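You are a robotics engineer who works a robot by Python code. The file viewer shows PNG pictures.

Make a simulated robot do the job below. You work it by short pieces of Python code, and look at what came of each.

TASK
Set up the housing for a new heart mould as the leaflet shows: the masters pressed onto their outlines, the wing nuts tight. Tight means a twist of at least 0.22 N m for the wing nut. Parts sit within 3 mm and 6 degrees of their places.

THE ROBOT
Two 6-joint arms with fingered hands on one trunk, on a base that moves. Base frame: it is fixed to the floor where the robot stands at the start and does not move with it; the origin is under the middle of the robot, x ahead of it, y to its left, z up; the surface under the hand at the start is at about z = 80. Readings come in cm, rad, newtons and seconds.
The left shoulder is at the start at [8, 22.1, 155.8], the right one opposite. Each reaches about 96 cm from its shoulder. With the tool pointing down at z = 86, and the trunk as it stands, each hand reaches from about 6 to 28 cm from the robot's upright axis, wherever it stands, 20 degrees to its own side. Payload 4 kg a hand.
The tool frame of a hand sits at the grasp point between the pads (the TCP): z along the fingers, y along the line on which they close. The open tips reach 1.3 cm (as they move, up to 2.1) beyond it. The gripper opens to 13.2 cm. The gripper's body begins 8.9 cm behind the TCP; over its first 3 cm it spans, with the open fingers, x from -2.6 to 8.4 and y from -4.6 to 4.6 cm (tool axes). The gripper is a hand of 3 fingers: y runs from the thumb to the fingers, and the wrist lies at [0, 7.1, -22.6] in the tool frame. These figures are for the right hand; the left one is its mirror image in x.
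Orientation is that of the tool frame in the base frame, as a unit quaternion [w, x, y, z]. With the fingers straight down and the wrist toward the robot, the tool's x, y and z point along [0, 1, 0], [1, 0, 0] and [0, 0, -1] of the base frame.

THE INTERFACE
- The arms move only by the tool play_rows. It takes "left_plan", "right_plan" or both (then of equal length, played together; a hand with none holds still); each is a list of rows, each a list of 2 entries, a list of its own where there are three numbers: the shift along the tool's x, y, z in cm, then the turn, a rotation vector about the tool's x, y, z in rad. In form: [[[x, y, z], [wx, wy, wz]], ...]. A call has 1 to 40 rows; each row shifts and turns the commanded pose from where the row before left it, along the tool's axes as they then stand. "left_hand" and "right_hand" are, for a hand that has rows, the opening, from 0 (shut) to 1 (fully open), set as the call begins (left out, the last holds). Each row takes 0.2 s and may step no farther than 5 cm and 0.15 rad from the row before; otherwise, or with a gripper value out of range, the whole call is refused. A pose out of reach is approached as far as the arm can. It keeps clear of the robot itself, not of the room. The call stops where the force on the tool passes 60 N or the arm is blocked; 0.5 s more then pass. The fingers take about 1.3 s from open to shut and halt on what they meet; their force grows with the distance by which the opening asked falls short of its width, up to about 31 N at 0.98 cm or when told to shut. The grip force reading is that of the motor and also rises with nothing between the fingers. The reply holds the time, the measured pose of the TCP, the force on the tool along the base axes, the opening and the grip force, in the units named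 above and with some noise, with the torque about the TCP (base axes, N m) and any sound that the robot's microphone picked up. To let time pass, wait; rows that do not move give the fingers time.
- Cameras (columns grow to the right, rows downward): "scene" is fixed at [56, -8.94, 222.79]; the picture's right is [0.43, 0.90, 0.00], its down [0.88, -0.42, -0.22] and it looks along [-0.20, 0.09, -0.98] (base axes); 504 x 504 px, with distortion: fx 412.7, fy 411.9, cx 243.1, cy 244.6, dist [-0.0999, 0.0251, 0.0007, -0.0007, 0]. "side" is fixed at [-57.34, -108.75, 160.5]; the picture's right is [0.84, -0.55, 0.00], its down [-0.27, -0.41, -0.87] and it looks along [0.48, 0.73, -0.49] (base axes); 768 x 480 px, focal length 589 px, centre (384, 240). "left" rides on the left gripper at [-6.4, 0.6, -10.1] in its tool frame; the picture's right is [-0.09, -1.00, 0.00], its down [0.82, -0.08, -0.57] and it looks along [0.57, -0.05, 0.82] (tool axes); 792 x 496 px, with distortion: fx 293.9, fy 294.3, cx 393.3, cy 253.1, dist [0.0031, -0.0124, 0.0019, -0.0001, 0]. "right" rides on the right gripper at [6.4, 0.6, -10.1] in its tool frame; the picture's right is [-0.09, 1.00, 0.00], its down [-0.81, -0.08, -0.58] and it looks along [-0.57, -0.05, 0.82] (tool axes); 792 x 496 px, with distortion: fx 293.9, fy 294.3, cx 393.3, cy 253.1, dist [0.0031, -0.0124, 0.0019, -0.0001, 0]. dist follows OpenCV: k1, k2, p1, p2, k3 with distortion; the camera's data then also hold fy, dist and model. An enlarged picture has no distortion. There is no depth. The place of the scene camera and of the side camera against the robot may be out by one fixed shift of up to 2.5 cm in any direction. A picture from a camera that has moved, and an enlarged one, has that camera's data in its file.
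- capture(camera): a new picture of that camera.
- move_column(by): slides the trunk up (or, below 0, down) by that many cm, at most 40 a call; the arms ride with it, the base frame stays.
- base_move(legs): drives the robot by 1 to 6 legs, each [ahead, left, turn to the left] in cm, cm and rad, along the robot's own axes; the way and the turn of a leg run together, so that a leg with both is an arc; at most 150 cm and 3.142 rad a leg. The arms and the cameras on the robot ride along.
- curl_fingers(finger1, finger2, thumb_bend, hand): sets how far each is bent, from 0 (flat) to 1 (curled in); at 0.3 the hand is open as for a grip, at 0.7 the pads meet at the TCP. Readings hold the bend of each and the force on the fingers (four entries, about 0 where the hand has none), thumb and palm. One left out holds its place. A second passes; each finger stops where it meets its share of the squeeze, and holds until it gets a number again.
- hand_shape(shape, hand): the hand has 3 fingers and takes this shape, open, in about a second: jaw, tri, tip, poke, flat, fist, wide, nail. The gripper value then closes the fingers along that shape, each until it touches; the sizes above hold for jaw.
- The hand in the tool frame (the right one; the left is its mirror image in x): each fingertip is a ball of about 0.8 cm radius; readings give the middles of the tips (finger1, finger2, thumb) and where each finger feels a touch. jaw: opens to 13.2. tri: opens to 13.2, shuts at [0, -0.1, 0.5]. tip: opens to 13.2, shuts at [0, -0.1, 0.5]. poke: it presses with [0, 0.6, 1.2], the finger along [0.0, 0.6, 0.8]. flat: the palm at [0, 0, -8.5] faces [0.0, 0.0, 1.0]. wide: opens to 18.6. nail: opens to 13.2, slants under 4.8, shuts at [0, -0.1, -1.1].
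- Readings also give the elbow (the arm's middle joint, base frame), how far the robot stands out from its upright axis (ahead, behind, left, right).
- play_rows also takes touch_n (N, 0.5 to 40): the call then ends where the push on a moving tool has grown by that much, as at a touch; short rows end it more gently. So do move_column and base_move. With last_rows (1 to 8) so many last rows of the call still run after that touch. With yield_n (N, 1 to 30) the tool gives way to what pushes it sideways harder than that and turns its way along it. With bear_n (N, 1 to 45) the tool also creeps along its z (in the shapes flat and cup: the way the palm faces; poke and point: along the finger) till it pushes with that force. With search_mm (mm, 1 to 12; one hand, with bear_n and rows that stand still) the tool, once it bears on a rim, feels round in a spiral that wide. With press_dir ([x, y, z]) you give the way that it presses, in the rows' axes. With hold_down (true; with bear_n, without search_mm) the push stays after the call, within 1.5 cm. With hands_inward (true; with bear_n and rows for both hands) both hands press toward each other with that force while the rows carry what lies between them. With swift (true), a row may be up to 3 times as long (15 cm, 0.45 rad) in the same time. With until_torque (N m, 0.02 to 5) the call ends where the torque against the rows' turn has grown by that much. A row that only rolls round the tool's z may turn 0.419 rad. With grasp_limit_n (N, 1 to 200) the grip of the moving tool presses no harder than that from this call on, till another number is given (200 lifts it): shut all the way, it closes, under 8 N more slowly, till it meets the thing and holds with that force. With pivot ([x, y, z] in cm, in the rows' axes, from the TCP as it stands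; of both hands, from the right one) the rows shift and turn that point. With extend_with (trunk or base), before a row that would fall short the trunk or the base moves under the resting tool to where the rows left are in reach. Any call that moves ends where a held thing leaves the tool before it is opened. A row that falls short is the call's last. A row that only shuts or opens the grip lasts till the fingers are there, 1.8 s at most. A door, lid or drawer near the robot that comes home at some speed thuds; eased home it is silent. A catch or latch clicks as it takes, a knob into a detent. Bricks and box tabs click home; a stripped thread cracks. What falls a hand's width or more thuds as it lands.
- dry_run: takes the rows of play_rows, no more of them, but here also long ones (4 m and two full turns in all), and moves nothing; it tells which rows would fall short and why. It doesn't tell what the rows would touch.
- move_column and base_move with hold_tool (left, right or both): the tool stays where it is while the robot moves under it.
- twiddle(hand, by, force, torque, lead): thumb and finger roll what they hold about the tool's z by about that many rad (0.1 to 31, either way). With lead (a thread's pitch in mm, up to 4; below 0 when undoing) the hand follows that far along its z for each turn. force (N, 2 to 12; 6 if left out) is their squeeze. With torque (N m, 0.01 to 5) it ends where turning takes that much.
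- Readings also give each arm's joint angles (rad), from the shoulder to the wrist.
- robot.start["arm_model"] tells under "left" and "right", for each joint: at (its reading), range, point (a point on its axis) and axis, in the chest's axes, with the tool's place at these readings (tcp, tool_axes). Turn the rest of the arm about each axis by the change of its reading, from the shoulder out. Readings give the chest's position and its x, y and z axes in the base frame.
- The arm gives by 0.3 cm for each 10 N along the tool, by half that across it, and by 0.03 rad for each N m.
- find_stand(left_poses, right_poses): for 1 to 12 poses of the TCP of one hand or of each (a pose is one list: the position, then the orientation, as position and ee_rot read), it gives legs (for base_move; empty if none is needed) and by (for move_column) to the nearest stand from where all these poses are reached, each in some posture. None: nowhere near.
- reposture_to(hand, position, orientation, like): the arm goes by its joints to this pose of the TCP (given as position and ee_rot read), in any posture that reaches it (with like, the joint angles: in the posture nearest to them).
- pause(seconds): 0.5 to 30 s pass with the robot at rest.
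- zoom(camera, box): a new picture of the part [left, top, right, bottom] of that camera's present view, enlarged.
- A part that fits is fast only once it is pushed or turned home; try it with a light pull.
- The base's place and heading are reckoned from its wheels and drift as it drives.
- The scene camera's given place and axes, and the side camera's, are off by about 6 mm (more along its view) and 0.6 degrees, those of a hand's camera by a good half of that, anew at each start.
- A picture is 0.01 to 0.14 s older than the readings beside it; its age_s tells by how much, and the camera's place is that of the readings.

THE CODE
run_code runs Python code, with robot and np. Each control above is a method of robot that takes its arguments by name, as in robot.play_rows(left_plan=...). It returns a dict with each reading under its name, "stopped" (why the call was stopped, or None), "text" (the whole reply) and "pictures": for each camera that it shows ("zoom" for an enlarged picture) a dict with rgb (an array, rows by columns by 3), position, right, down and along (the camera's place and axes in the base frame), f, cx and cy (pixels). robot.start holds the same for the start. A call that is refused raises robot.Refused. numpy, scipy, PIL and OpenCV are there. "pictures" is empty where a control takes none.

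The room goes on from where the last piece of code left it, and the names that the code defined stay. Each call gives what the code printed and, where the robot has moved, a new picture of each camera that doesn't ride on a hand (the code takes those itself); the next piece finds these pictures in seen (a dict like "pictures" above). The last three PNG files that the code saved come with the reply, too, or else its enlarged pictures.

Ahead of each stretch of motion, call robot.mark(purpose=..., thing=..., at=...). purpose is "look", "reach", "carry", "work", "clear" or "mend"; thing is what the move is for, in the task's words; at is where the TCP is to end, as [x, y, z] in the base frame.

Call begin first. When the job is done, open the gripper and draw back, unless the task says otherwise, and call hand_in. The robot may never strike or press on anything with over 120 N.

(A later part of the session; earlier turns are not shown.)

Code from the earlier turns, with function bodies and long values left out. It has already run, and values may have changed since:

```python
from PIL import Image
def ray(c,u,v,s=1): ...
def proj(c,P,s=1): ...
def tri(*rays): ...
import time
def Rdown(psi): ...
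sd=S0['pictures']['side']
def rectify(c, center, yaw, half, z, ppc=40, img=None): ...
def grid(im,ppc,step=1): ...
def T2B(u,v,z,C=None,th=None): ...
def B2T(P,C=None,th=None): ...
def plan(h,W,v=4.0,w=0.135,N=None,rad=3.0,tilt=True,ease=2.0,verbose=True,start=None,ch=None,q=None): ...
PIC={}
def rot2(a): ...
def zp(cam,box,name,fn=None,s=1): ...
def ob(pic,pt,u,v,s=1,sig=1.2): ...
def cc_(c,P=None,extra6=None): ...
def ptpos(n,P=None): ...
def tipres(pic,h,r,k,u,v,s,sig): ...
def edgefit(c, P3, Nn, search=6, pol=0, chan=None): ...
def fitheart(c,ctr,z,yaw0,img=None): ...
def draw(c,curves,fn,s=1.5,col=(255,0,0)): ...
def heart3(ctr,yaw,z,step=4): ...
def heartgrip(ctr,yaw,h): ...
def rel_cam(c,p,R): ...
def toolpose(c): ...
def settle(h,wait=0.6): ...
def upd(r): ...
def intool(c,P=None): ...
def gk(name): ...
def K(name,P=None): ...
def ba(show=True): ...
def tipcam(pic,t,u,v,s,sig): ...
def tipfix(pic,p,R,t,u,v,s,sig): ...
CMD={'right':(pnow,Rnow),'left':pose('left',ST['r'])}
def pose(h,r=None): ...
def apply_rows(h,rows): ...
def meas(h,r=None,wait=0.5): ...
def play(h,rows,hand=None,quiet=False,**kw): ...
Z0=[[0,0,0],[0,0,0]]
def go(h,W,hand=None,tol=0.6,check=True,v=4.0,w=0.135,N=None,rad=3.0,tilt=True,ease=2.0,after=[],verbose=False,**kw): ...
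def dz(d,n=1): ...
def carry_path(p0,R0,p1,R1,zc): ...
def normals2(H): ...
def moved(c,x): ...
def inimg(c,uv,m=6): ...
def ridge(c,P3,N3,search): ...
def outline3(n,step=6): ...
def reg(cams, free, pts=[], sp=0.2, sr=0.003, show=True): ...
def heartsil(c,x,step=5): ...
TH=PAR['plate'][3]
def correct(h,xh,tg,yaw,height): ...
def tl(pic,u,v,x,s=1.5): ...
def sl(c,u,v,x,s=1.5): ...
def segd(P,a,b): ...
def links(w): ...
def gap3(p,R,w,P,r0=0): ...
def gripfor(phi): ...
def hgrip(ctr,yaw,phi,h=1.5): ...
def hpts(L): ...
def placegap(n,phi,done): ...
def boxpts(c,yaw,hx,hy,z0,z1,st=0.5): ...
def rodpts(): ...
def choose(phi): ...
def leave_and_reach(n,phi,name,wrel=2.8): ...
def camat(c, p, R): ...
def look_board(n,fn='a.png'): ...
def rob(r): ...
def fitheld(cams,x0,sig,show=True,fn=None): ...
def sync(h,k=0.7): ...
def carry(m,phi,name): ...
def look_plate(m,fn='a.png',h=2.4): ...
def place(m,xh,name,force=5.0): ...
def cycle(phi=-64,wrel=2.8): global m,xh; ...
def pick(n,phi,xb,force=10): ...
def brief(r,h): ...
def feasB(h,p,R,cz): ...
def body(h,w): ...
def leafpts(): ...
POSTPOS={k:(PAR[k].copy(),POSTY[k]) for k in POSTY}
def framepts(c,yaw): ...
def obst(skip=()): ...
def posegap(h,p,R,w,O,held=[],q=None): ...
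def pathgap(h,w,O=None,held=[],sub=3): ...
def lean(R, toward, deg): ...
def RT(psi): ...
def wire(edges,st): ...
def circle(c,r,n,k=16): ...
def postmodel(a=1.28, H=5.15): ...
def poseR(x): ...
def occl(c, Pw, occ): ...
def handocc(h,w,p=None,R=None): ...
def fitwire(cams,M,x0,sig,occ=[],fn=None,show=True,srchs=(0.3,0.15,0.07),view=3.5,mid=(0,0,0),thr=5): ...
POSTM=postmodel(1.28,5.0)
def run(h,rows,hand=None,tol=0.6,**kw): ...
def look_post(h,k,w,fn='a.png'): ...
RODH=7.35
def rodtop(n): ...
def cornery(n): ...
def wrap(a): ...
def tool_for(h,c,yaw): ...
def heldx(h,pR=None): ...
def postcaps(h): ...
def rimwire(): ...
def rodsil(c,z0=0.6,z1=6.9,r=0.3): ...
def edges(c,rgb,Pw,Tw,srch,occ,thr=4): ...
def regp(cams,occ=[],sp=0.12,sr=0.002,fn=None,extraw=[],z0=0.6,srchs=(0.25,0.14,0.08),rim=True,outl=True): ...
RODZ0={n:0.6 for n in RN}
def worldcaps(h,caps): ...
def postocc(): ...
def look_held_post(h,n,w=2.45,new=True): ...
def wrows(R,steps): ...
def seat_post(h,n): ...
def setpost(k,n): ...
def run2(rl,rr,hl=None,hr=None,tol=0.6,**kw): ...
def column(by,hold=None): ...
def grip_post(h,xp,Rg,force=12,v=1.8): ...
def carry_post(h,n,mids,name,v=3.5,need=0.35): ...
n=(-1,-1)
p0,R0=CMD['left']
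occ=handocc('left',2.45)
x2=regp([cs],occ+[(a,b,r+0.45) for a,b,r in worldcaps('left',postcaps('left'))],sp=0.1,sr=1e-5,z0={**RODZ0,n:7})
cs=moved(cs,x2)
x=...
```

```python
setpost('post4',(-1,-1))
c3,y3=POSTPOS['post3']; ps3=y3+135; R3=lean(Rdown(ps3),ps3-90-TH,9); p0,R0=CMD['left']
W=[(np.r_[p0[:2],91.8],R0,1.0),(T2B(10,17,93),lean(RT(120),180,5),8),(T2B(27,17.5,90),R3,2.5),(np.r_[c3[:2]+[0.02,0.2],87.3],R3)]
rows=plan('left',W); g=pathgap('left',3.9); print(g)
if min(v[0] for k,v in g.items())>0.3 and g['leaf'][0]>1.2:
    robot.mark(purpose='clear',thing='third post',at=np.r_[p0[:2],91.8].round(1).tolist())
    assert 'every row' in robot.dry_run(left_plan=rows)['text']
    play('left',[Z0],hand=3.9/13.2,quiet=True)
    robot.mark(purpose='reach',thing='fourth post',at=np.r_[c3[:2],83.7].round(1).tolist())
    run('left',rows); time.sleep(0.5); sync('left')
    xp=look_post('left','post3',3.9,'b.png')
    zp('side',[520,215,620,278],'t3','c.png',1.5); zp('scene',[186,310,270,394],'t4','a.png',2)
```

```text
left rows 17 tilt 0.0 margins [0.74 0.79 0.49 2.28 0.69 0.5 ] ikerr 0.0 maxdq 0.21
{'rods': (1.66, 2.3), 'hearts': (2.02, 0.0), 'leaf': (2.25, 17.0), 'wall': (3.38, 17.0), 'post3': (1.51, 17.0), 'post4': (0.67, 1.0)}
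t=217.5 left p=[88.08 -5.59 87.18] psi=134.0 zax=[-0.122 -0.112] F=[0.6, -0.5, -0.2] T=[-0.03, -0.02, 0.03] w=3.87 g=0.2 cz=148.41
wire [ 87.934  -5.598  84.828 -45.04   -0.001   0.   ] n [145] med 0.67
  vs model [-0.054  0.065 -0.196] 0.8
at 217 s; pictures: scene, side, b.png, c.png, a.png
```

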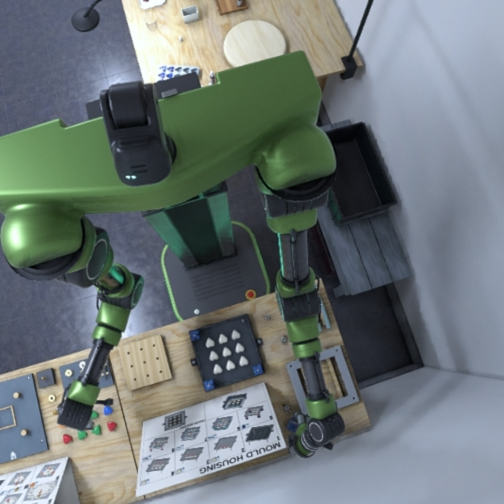

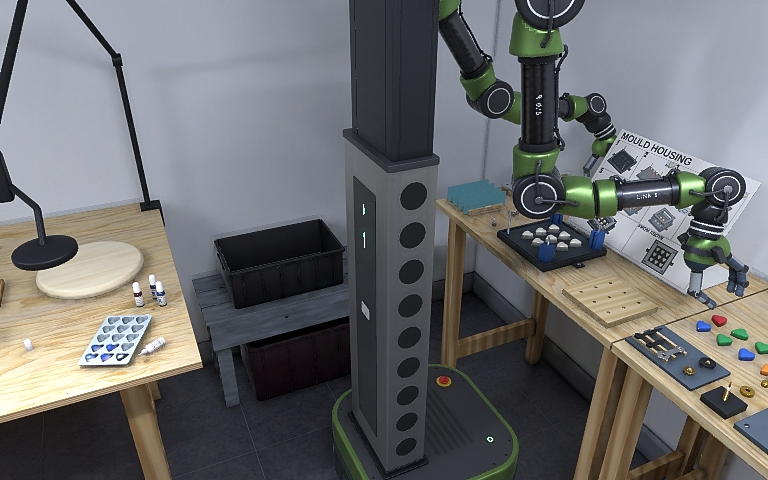

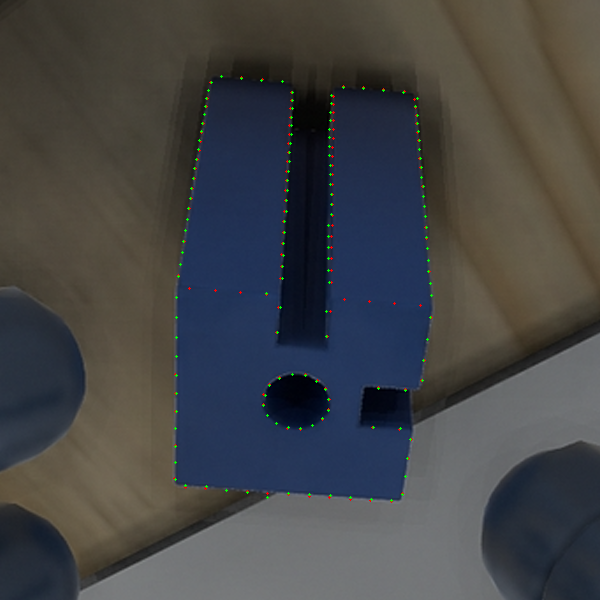

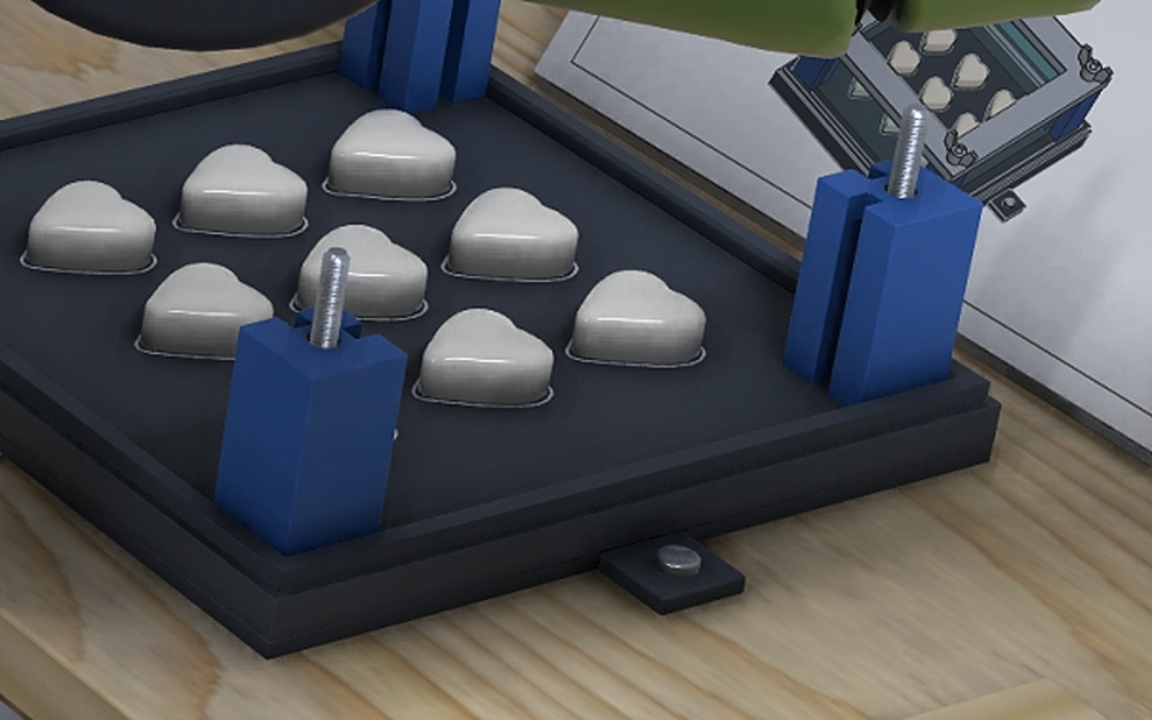

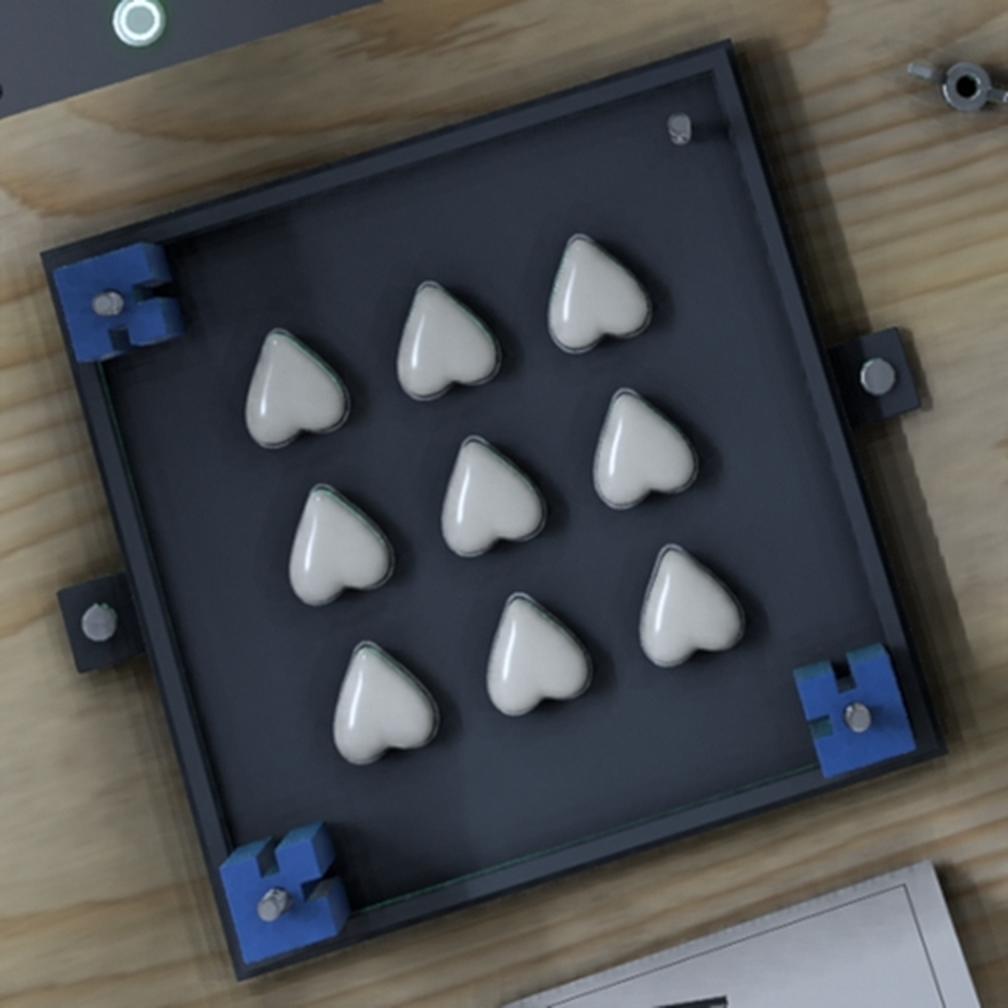

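```python
ps3=xp[3]+180; Rg=lean(Rdown(ps3),ps3-90-TH,9)
grip_post('left',xp,Rg,v=1.0)
del POSTPOS['post3']; n=(-1,1); p0,R0=CMD['left']
carry_post('left',n,lambda p1,R1:[(p0+[0,0.3,4],R0,2.0),(T2B(21,19.5,91),R0,4.0),(T2B(0,16,p1[2]+0.5),lean(RT(100),10,9),5.0)],'fourth post',v=4.0)
xh=look_held_post('left',n)
```

```text
t=219.3 left p=[88.1  -5.58 83.49] psi=135.1 zax=[-0.109 -0.108] F=[-0.1, 0.4, 0.2] T=[0.03, -0.05, 0.01] w=3.87 g=0.0 cz=148.41
t=220.8 left p=[88.11 -5.59 83.48] psi=135.1 zax=[-0.109 -0.108] F=[-1.0, 0.1, -0.8] T=[0.01, 0.0, 0.0] w=2.21 g=12.0 cz=148.41
    [4.7, 6.2, 0.1, 0.0, 11.4, 0.0] [[-1.11, 1.22, 0.51], [1.19, 1.27, 0.44], [0.03, -1.29, 0.31]]
left rows 14 tilt 0.0 margins [1.48 0.82 0.44 2.14 0.29 0.54] ikerr 0.01 maxdq 0.2
{'rods': (0.58, 13.3), 'leaf': (2.07, 0.0), 'wall': (3.53, 0.3), 'frame': (1.34, 0.0)}
t=224.1 left p=[50.7  -5.17 93.42] psi=81.2 zax=[-0.154  0.026] F=[0.5, -0.1, 0.4] T=[-0.01, -0.02, -0.01] w=2.21 g=12.1 cz=148.3
regp [ 0.091 -0.061  0.181 -0.001  0.     0.001] n [93, 184] med 0.57
regp [-0.01  -0.002  0.016  0.    -0.     0.   ] n [175] med 0.43
wire [ 50.721  -5.222  94.954 -99.301  -0.016  -0.002] n [144] med 0.49
wire [ 50.713  -5.218  94.952 -99.487  -0.017  -0.007] n [144, 93] med 0.45
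  bottom-rodtop [ 0.139 -0.094  0.995] yaw -0.5 lean deg [-0.93 -0.1 ]
  bottom-rodtop [ 0.157 -0.092  0.993] yaw -0.7 lean deg [-0.95 -0.39]
at 224 s; pictures: scene, side, b.png, c.png, a.png
```

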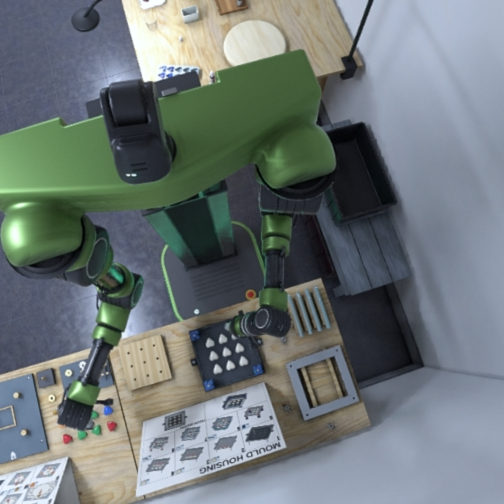

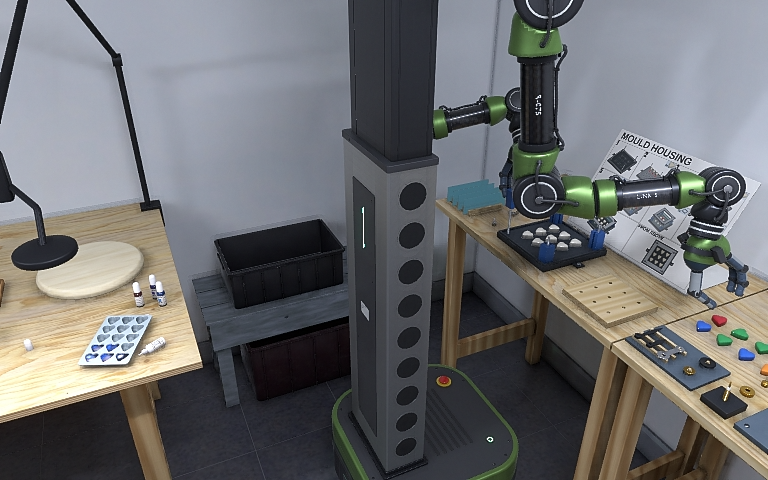

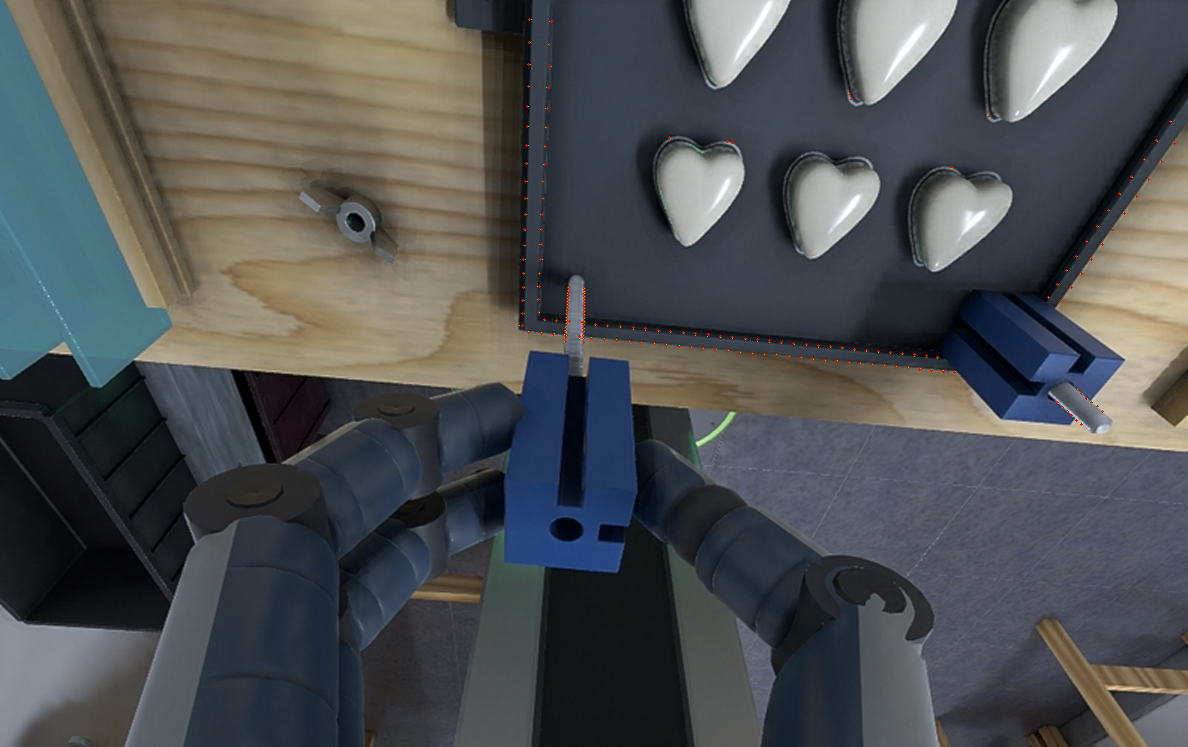

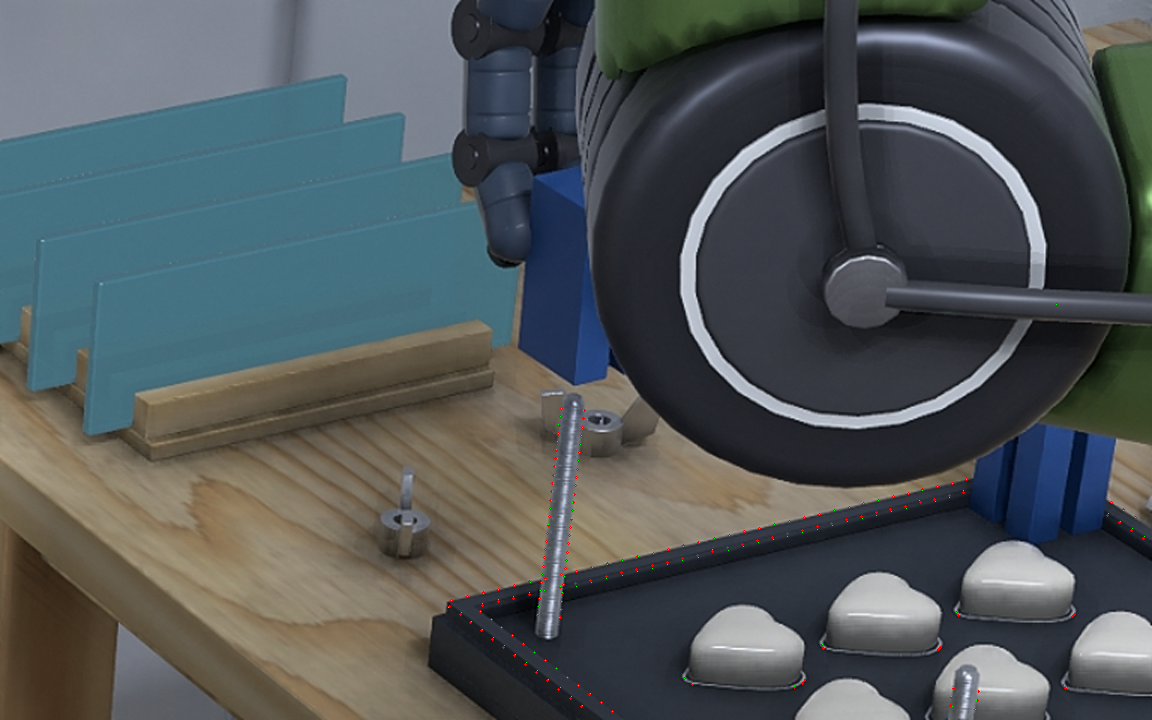

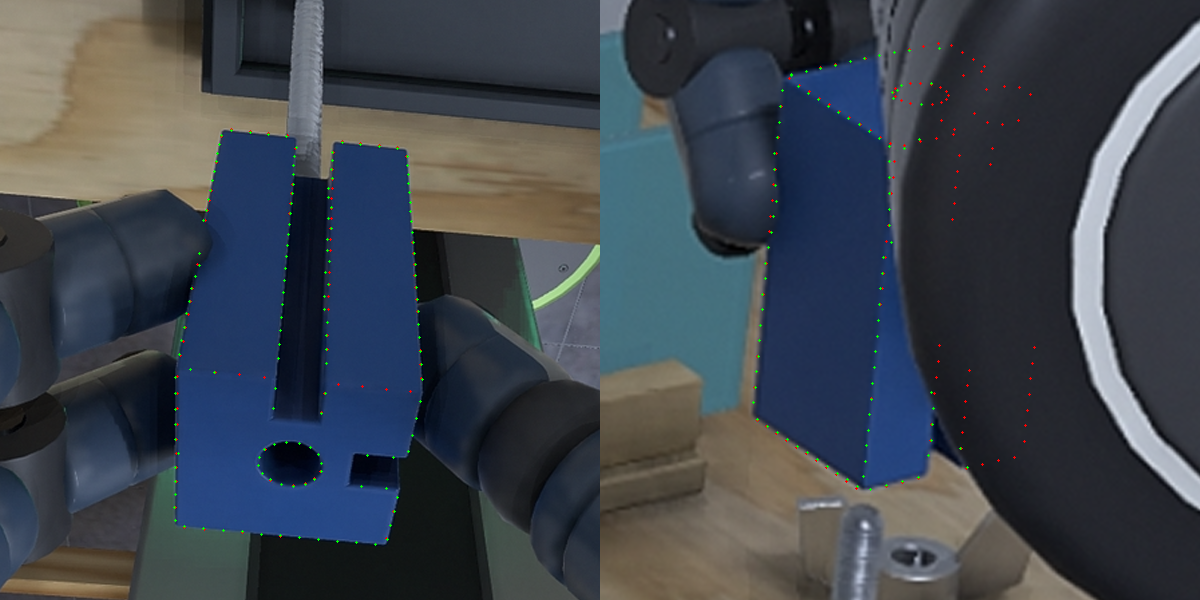

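```python
PIC['L3_wide']=PIC['t2']
hgt=seat_post('left',n)
setpost('post3',(-1,1))
im=grid(rectify(K('walls'),T2B(-4.75,30.4,0),TH,(7.5,9),85.5,55),55,1); Image.fromarray(im).save('b.png')
for a,b in zip([(367,226),(533,735),(688,126),(859,631)],[(311,401),(682,322),(165,289),(524,219)]): P,e=tri(ray(K('walls'),*a,2),ray(K('s_walls'),*b,1.5)); print('wall top corner',B2T(P),round(e,2))
zp('side',[440,172,512,217],'s_rack','a.png',1.5)
```

```text
t=226.6 left p=[50.5  -5.42 92.25] psi=82.0 zax=[-0.159  0.035] F=[0.2, -0.4, 1.3] T=[0.01, 0.02, 0.0] w=2.32 g=12.3 cz=148.29
    ["stopped in row 10 (left hand): the force on the tool changed by as much as was asked; the commanded pose now lies on the row's line, as far along as the tool got"]
   height 7.21 [5.1, 7.3, 0.0, 0.0, 13.1, 0.1]
wall top corner [-12.083  25.516  85.423] 0.04
wall top corner [ 2.57  25.472 85.516] 0.01
wall top corner [-12.084  35.113  85.535] 0.04
wall top corner [ 2.543 35.047 85.533] 0.03
at 227 s; pictures: scene, side, c.png, b.png, a.png
```

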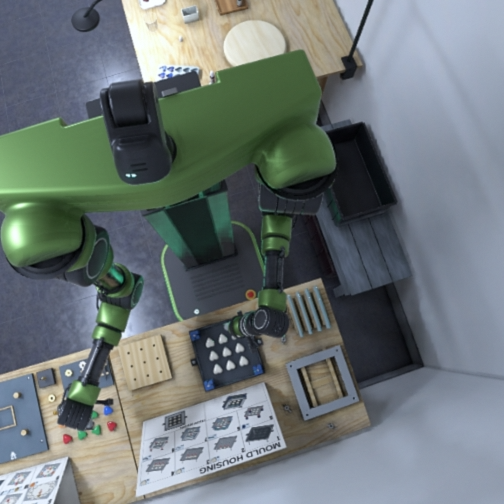

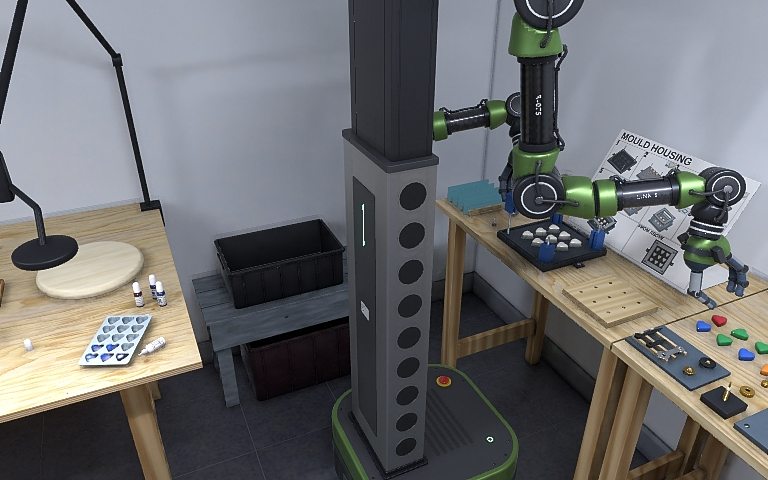

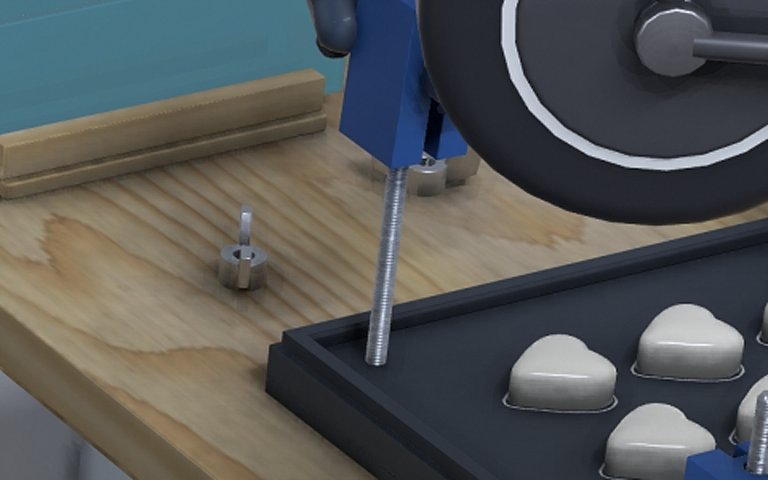

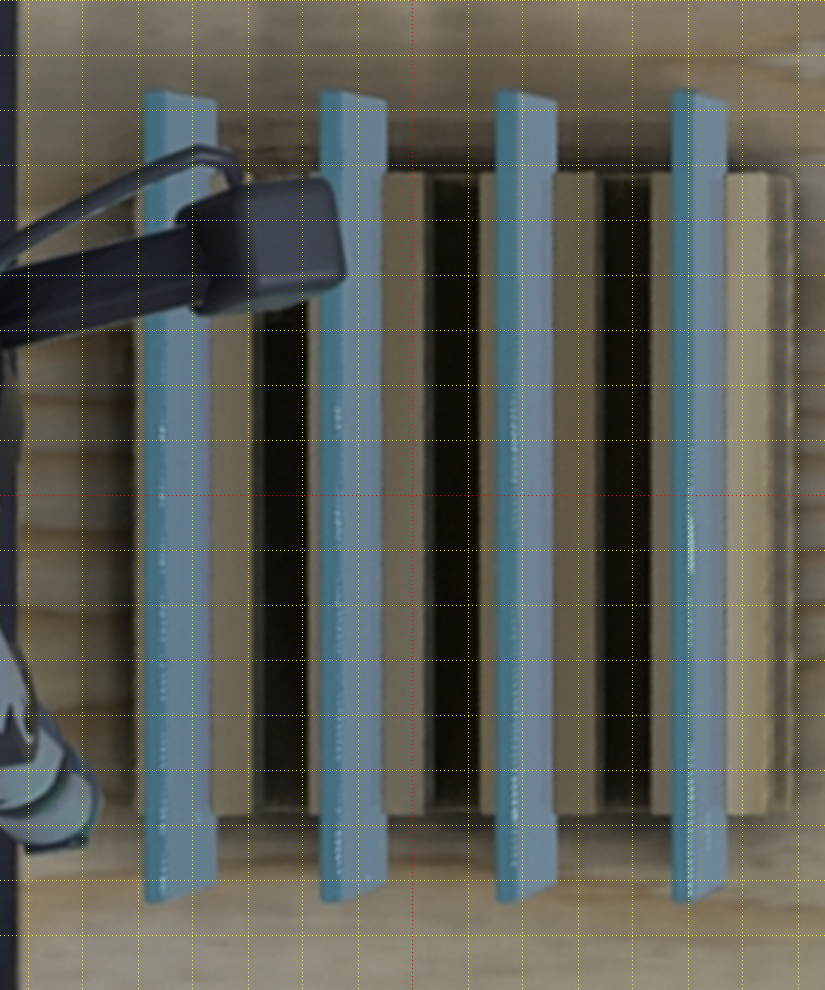

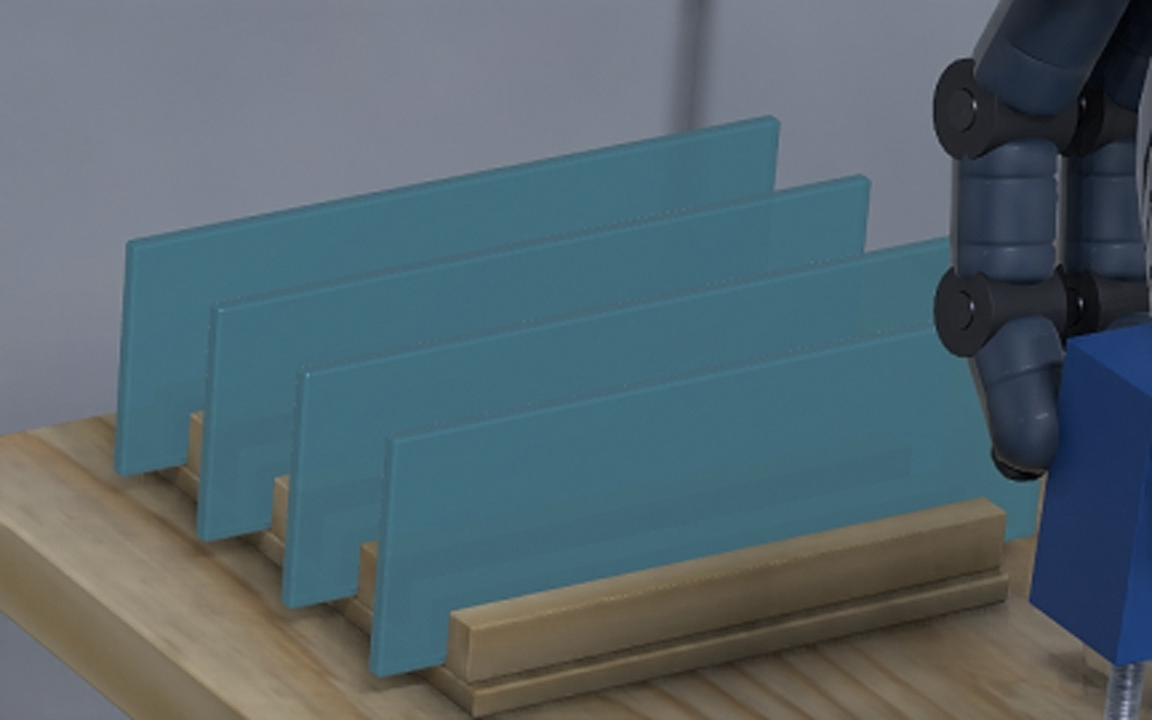

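```python
del POSTPOS['post3']; RODZ0[n]=0.6
print(CMD['left'][0], meas('left',wait=0)[0])
xh=look_held_post('left',n)
```

```text
[50.518 -5.211 92.148] [50.481 -5.321 92.198]
regp [ 0.046 -0.148  0.121 -0.001 -0.    -0.001] n [78, 167] med 0.58
regp [-0.017 -0.001  0.019  0.    -0.     0.   ] n [166] med 0.46
wire [ 50.558  -5.485  93.778 -98.907   0.025   0.025] n [148] med 0.38
wire [ 50.579  -5.486  93.805 -99.024   0.026   0.026] n [148, 105] med 0.41
  bottom-rodtop [-0.157 -0.153 -0.178] yaw -0.1 lean deg [1.41 1.43]
  bottom-rodtop [-0.141 -0.148 -0.151] yaw -0.2 lean deg [1.48 1.49]
at 227 s; pictures: b.png, c.png, a.png
```

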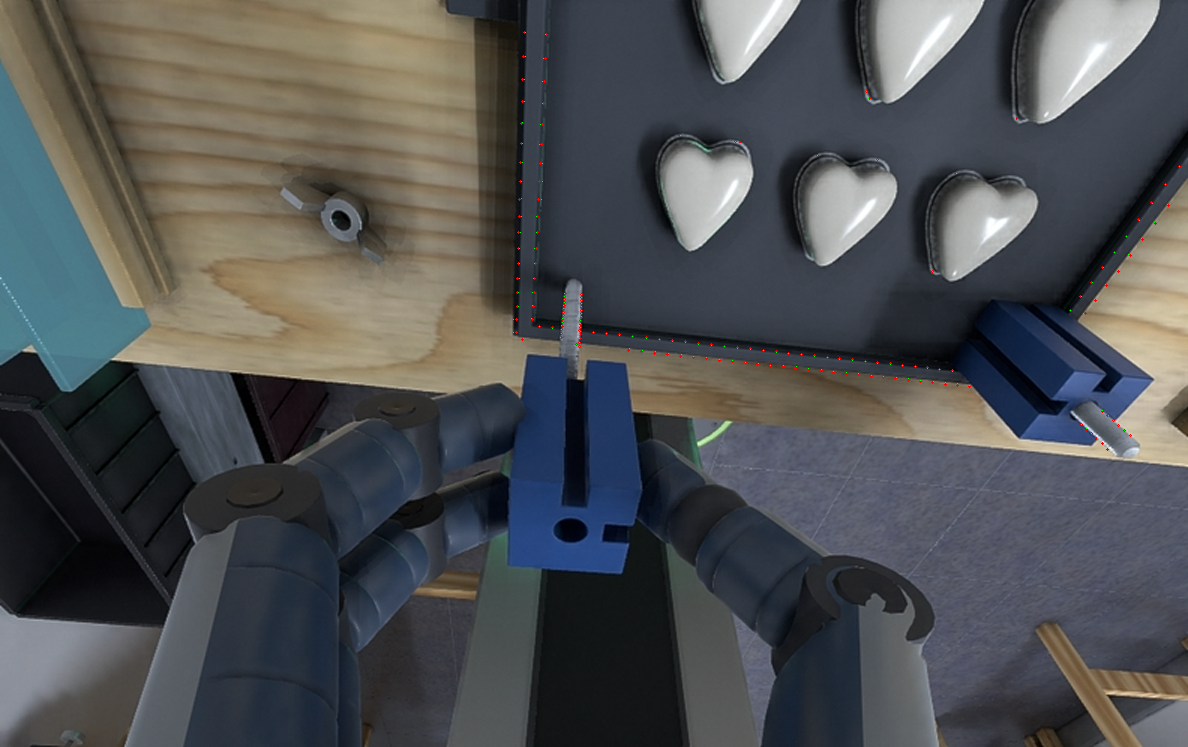

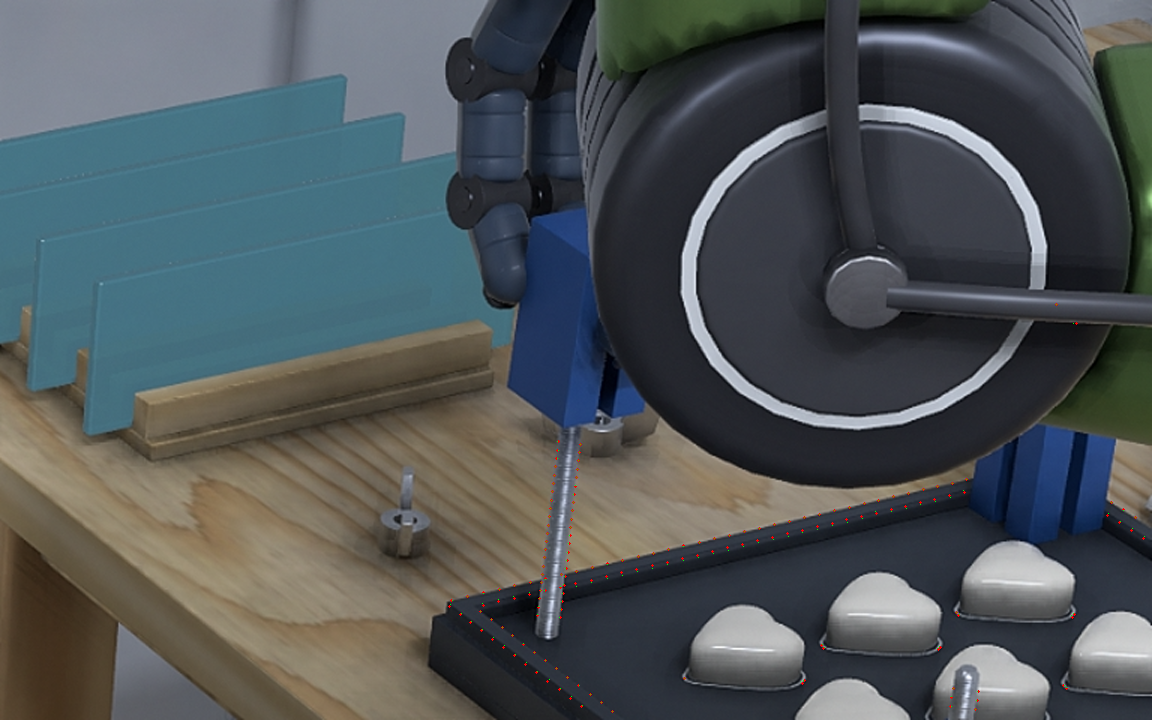

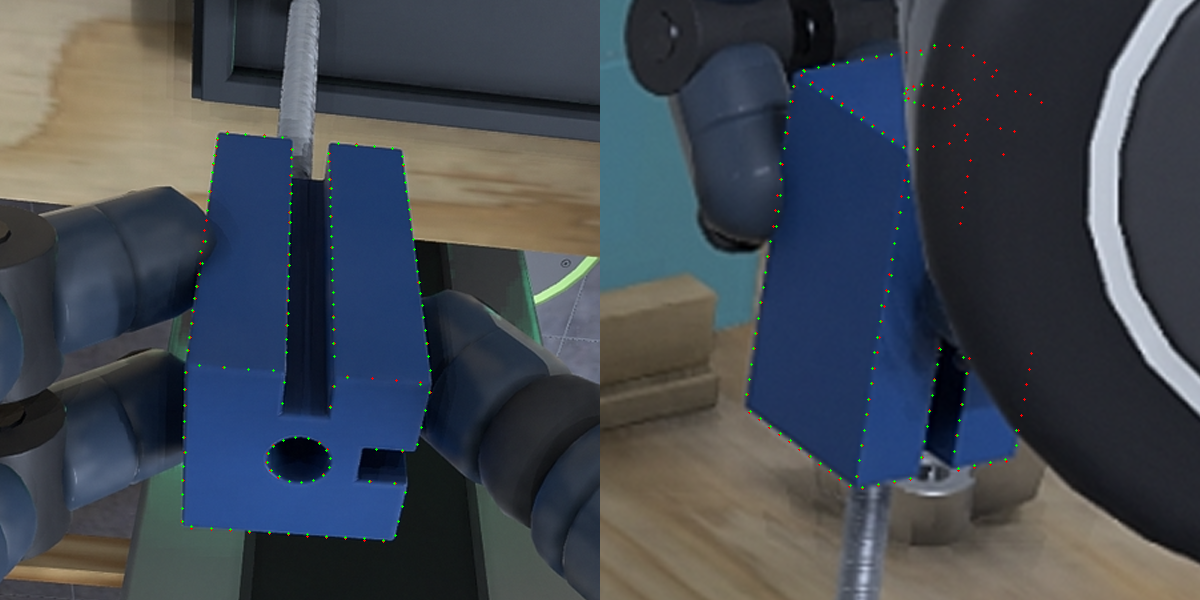

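```python
robot.mark(purpose='mend',thing='fourth post',at=CMD['left'][0].round(1).tolist())
p0,R0=CMD['left']; p1,R1=tool_for('left',rodtop(n)+[0,0,5.2],cornery(n))
go('left',[(p0+[0,0,0.3],R0,0.1),(p1,R1)],v=0.25,w=0.02,ease=1,tilt=False,check=False); time.sleep(0.6)
xh=look_held_post('left',n)
```

```text
t=227.7 left p=[50.55 -4.82 92.5 ] psi=82.0 zax=[-0.137  0.014] F=[-0.1, 0.3, -0.4] T=[0.01, 0.0, 0.0] w=2.31 g=12.2 cz=148.3
regp [-0.048  0.038 -0.007  0.001  0.001 -0.002] n [77, 172] med 0.72
regp [-0.013  0.     0.016  0.    -0.     0.   ] n [170] med 0.46
wire [ 50.474  -4.999  93.999 -98.571  -0.003  -0.002] n [143] med 0.37
wire [ 50.556  -4.997  94.086 -98.899  -0.002  -0.005] n [144, 114] med 0.57
  bottom-rodtop [-0.104  0.196  0.039] yaw 0.3 lean deg [-0.16 -0.14]
  bottom-rodtop [-0.008  0.2    0.127] yaw -0.1 lean deg [-0.14 -0.3 ]
at 228 s; pictures: scene, side, b.png, c.png, a.png
```

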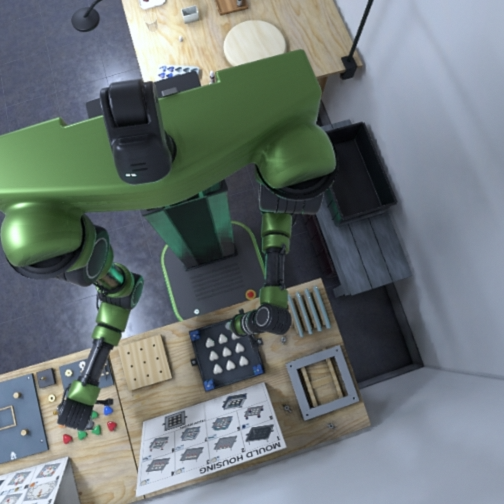

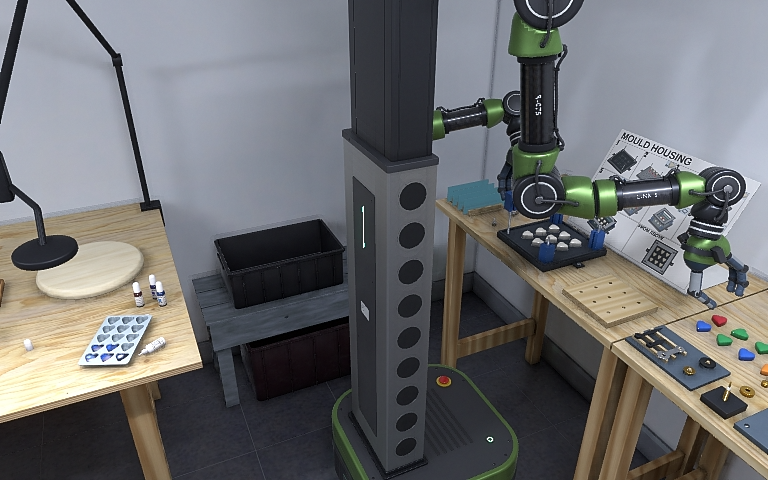

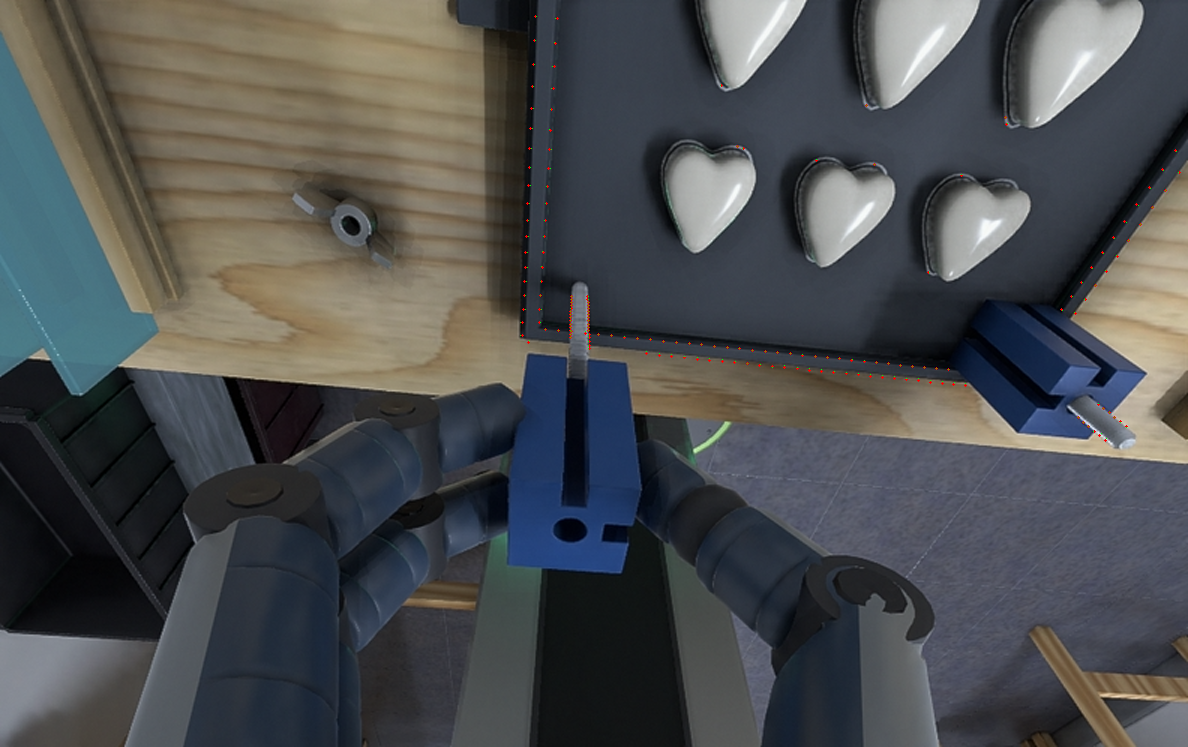

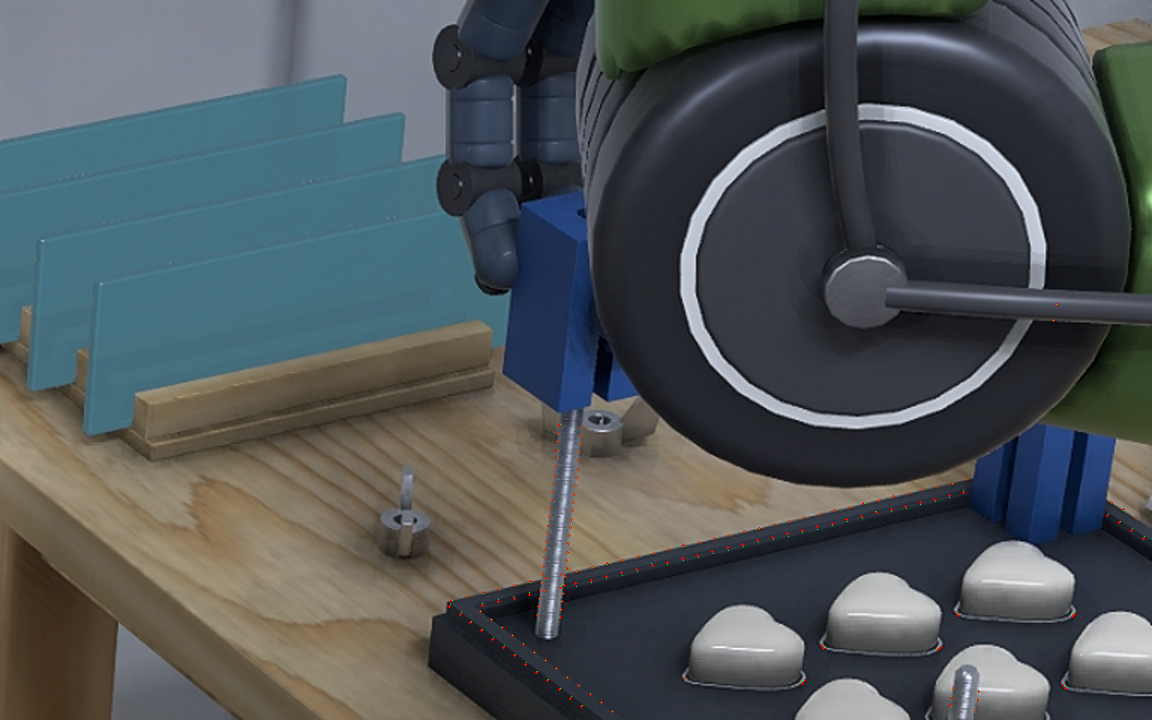

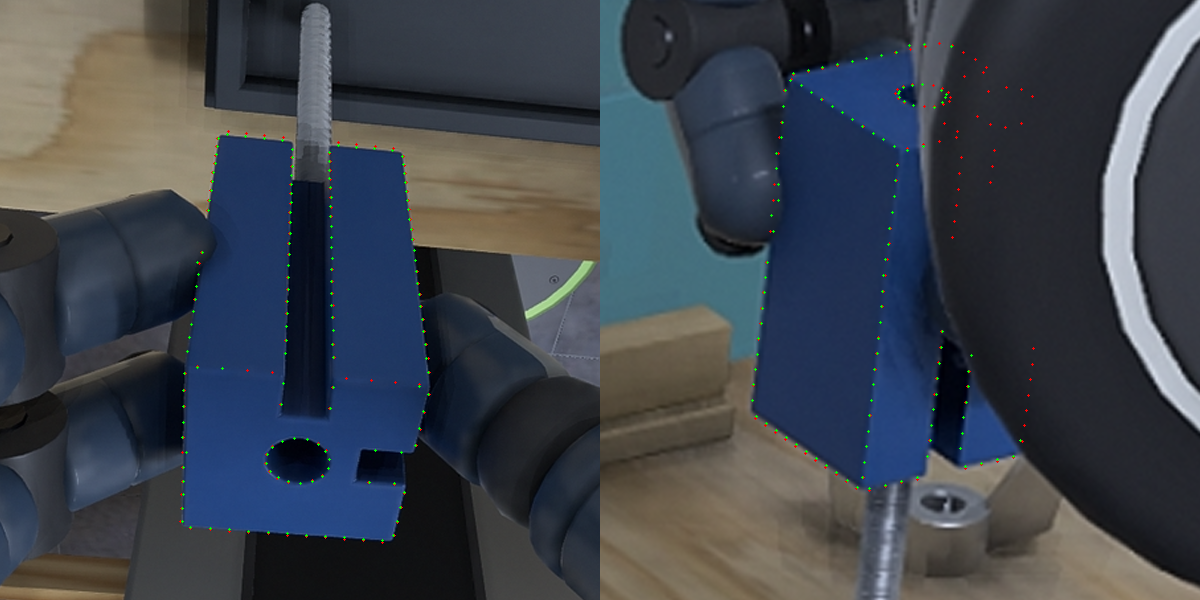

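```python
def shift(h,d,rows=1,**kw):
    p,R=CMD[h]; return play(h,[[(R.T@np.array(d,float)/rows).tolist(),[0,0,0]]]*rows,**kw)
def slide_post(h,n,xh):
    p0,R0=CMD[h]; hb=(xh[:3]+poseR(xh)@[0,0,-5.0]-rodtop(n))[2]; zs_=p0[2]-hb-RODH
    r=play(h,wrows(R0,[0.2]*4+[0.35]+[0.5]*10+[0.35,0.3,0.25]+[0.2]*3+[0.12]*6),touch_n=6)
    hgt=CMD[h][0][2]-zs_; print('   height',round(hgt,2),r[h+'_finger forces'])
    uv=proj(cc_(dict(sd,cam='side')),rodtop(n)-[0,0,3.5])[0]; zp('side',[uv[0]-40,uv[1]-25,uv[0]+40,uv[1]+25],'t3','c.png',1.0); zp(h,[240,110,540,298],'t1','a.png',1.0)
    return hgt
shift('left',[0.02,-0.16,0]); time.sleep(0.6)
xh=look_held_post('left',n); e=xh[:3]+poseR(xh)@[0,0,-5.0]-rodtop(n)
if np.hypot(*e[:2])<0.11:
    robot.mark(purpose='carry',thing='fourth post',at=(CMD['left'][0]-[0,0,7.5]).round(1).tolist())
    hgt=slide_post('left',n,xh)
```

```text
t=228.4 left p=[50.62 -5.13 92.44] psi=82.0 zax=[-0.137  0.014] F=[0.4, 0.3, -0.1] T=[0.0, 0.01, 0.01] w=2.24 g=11.8 cz=148.3
regp [-0.043  0.009  0.058 -0.     0.    -0.002] n [75, 167] med 0.67
regp [-0.014 -0.001  0.019  0.    -0.     0.   ] n [168] med 0.46
wire [ 50.492  -5.164  94.056 -98.988  -0.011  -0.011] n [143] med 0.39
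wire [ 50.551  -5.162  94.126 -99.165  -0.011  -0.012] n [144, 106] med 0.49
  bottom-rodtop [-0.042 -0.008  0.097] yaw -0.2 lean deg [-0.61 -0.64]
  bottom-rodtop [ 0.019 -0.008  0.167] yaw -0.3 lean deg [-0.62 -0.67]
t=233.6 left p=[50.76 -5.05 84.94] psi=82.0 zax=[-0.137  0.014] F=[0.2, 0.6, 2.0] T=[0.04, 0.03, -0.02] w=2.24 g=12.2 cz=148.3
    ["stopped in row 24 (left hand): the force on the tool changed by as much as was asked; the commanded pose now lies on the row's line, as far along as the tool got"]
   height -0.03 [5.2, 7.0, 0.0, 0.1, 12.3, 0.0]
at 234 s; pictures: scene, side, b.png, c.png, a.png
```

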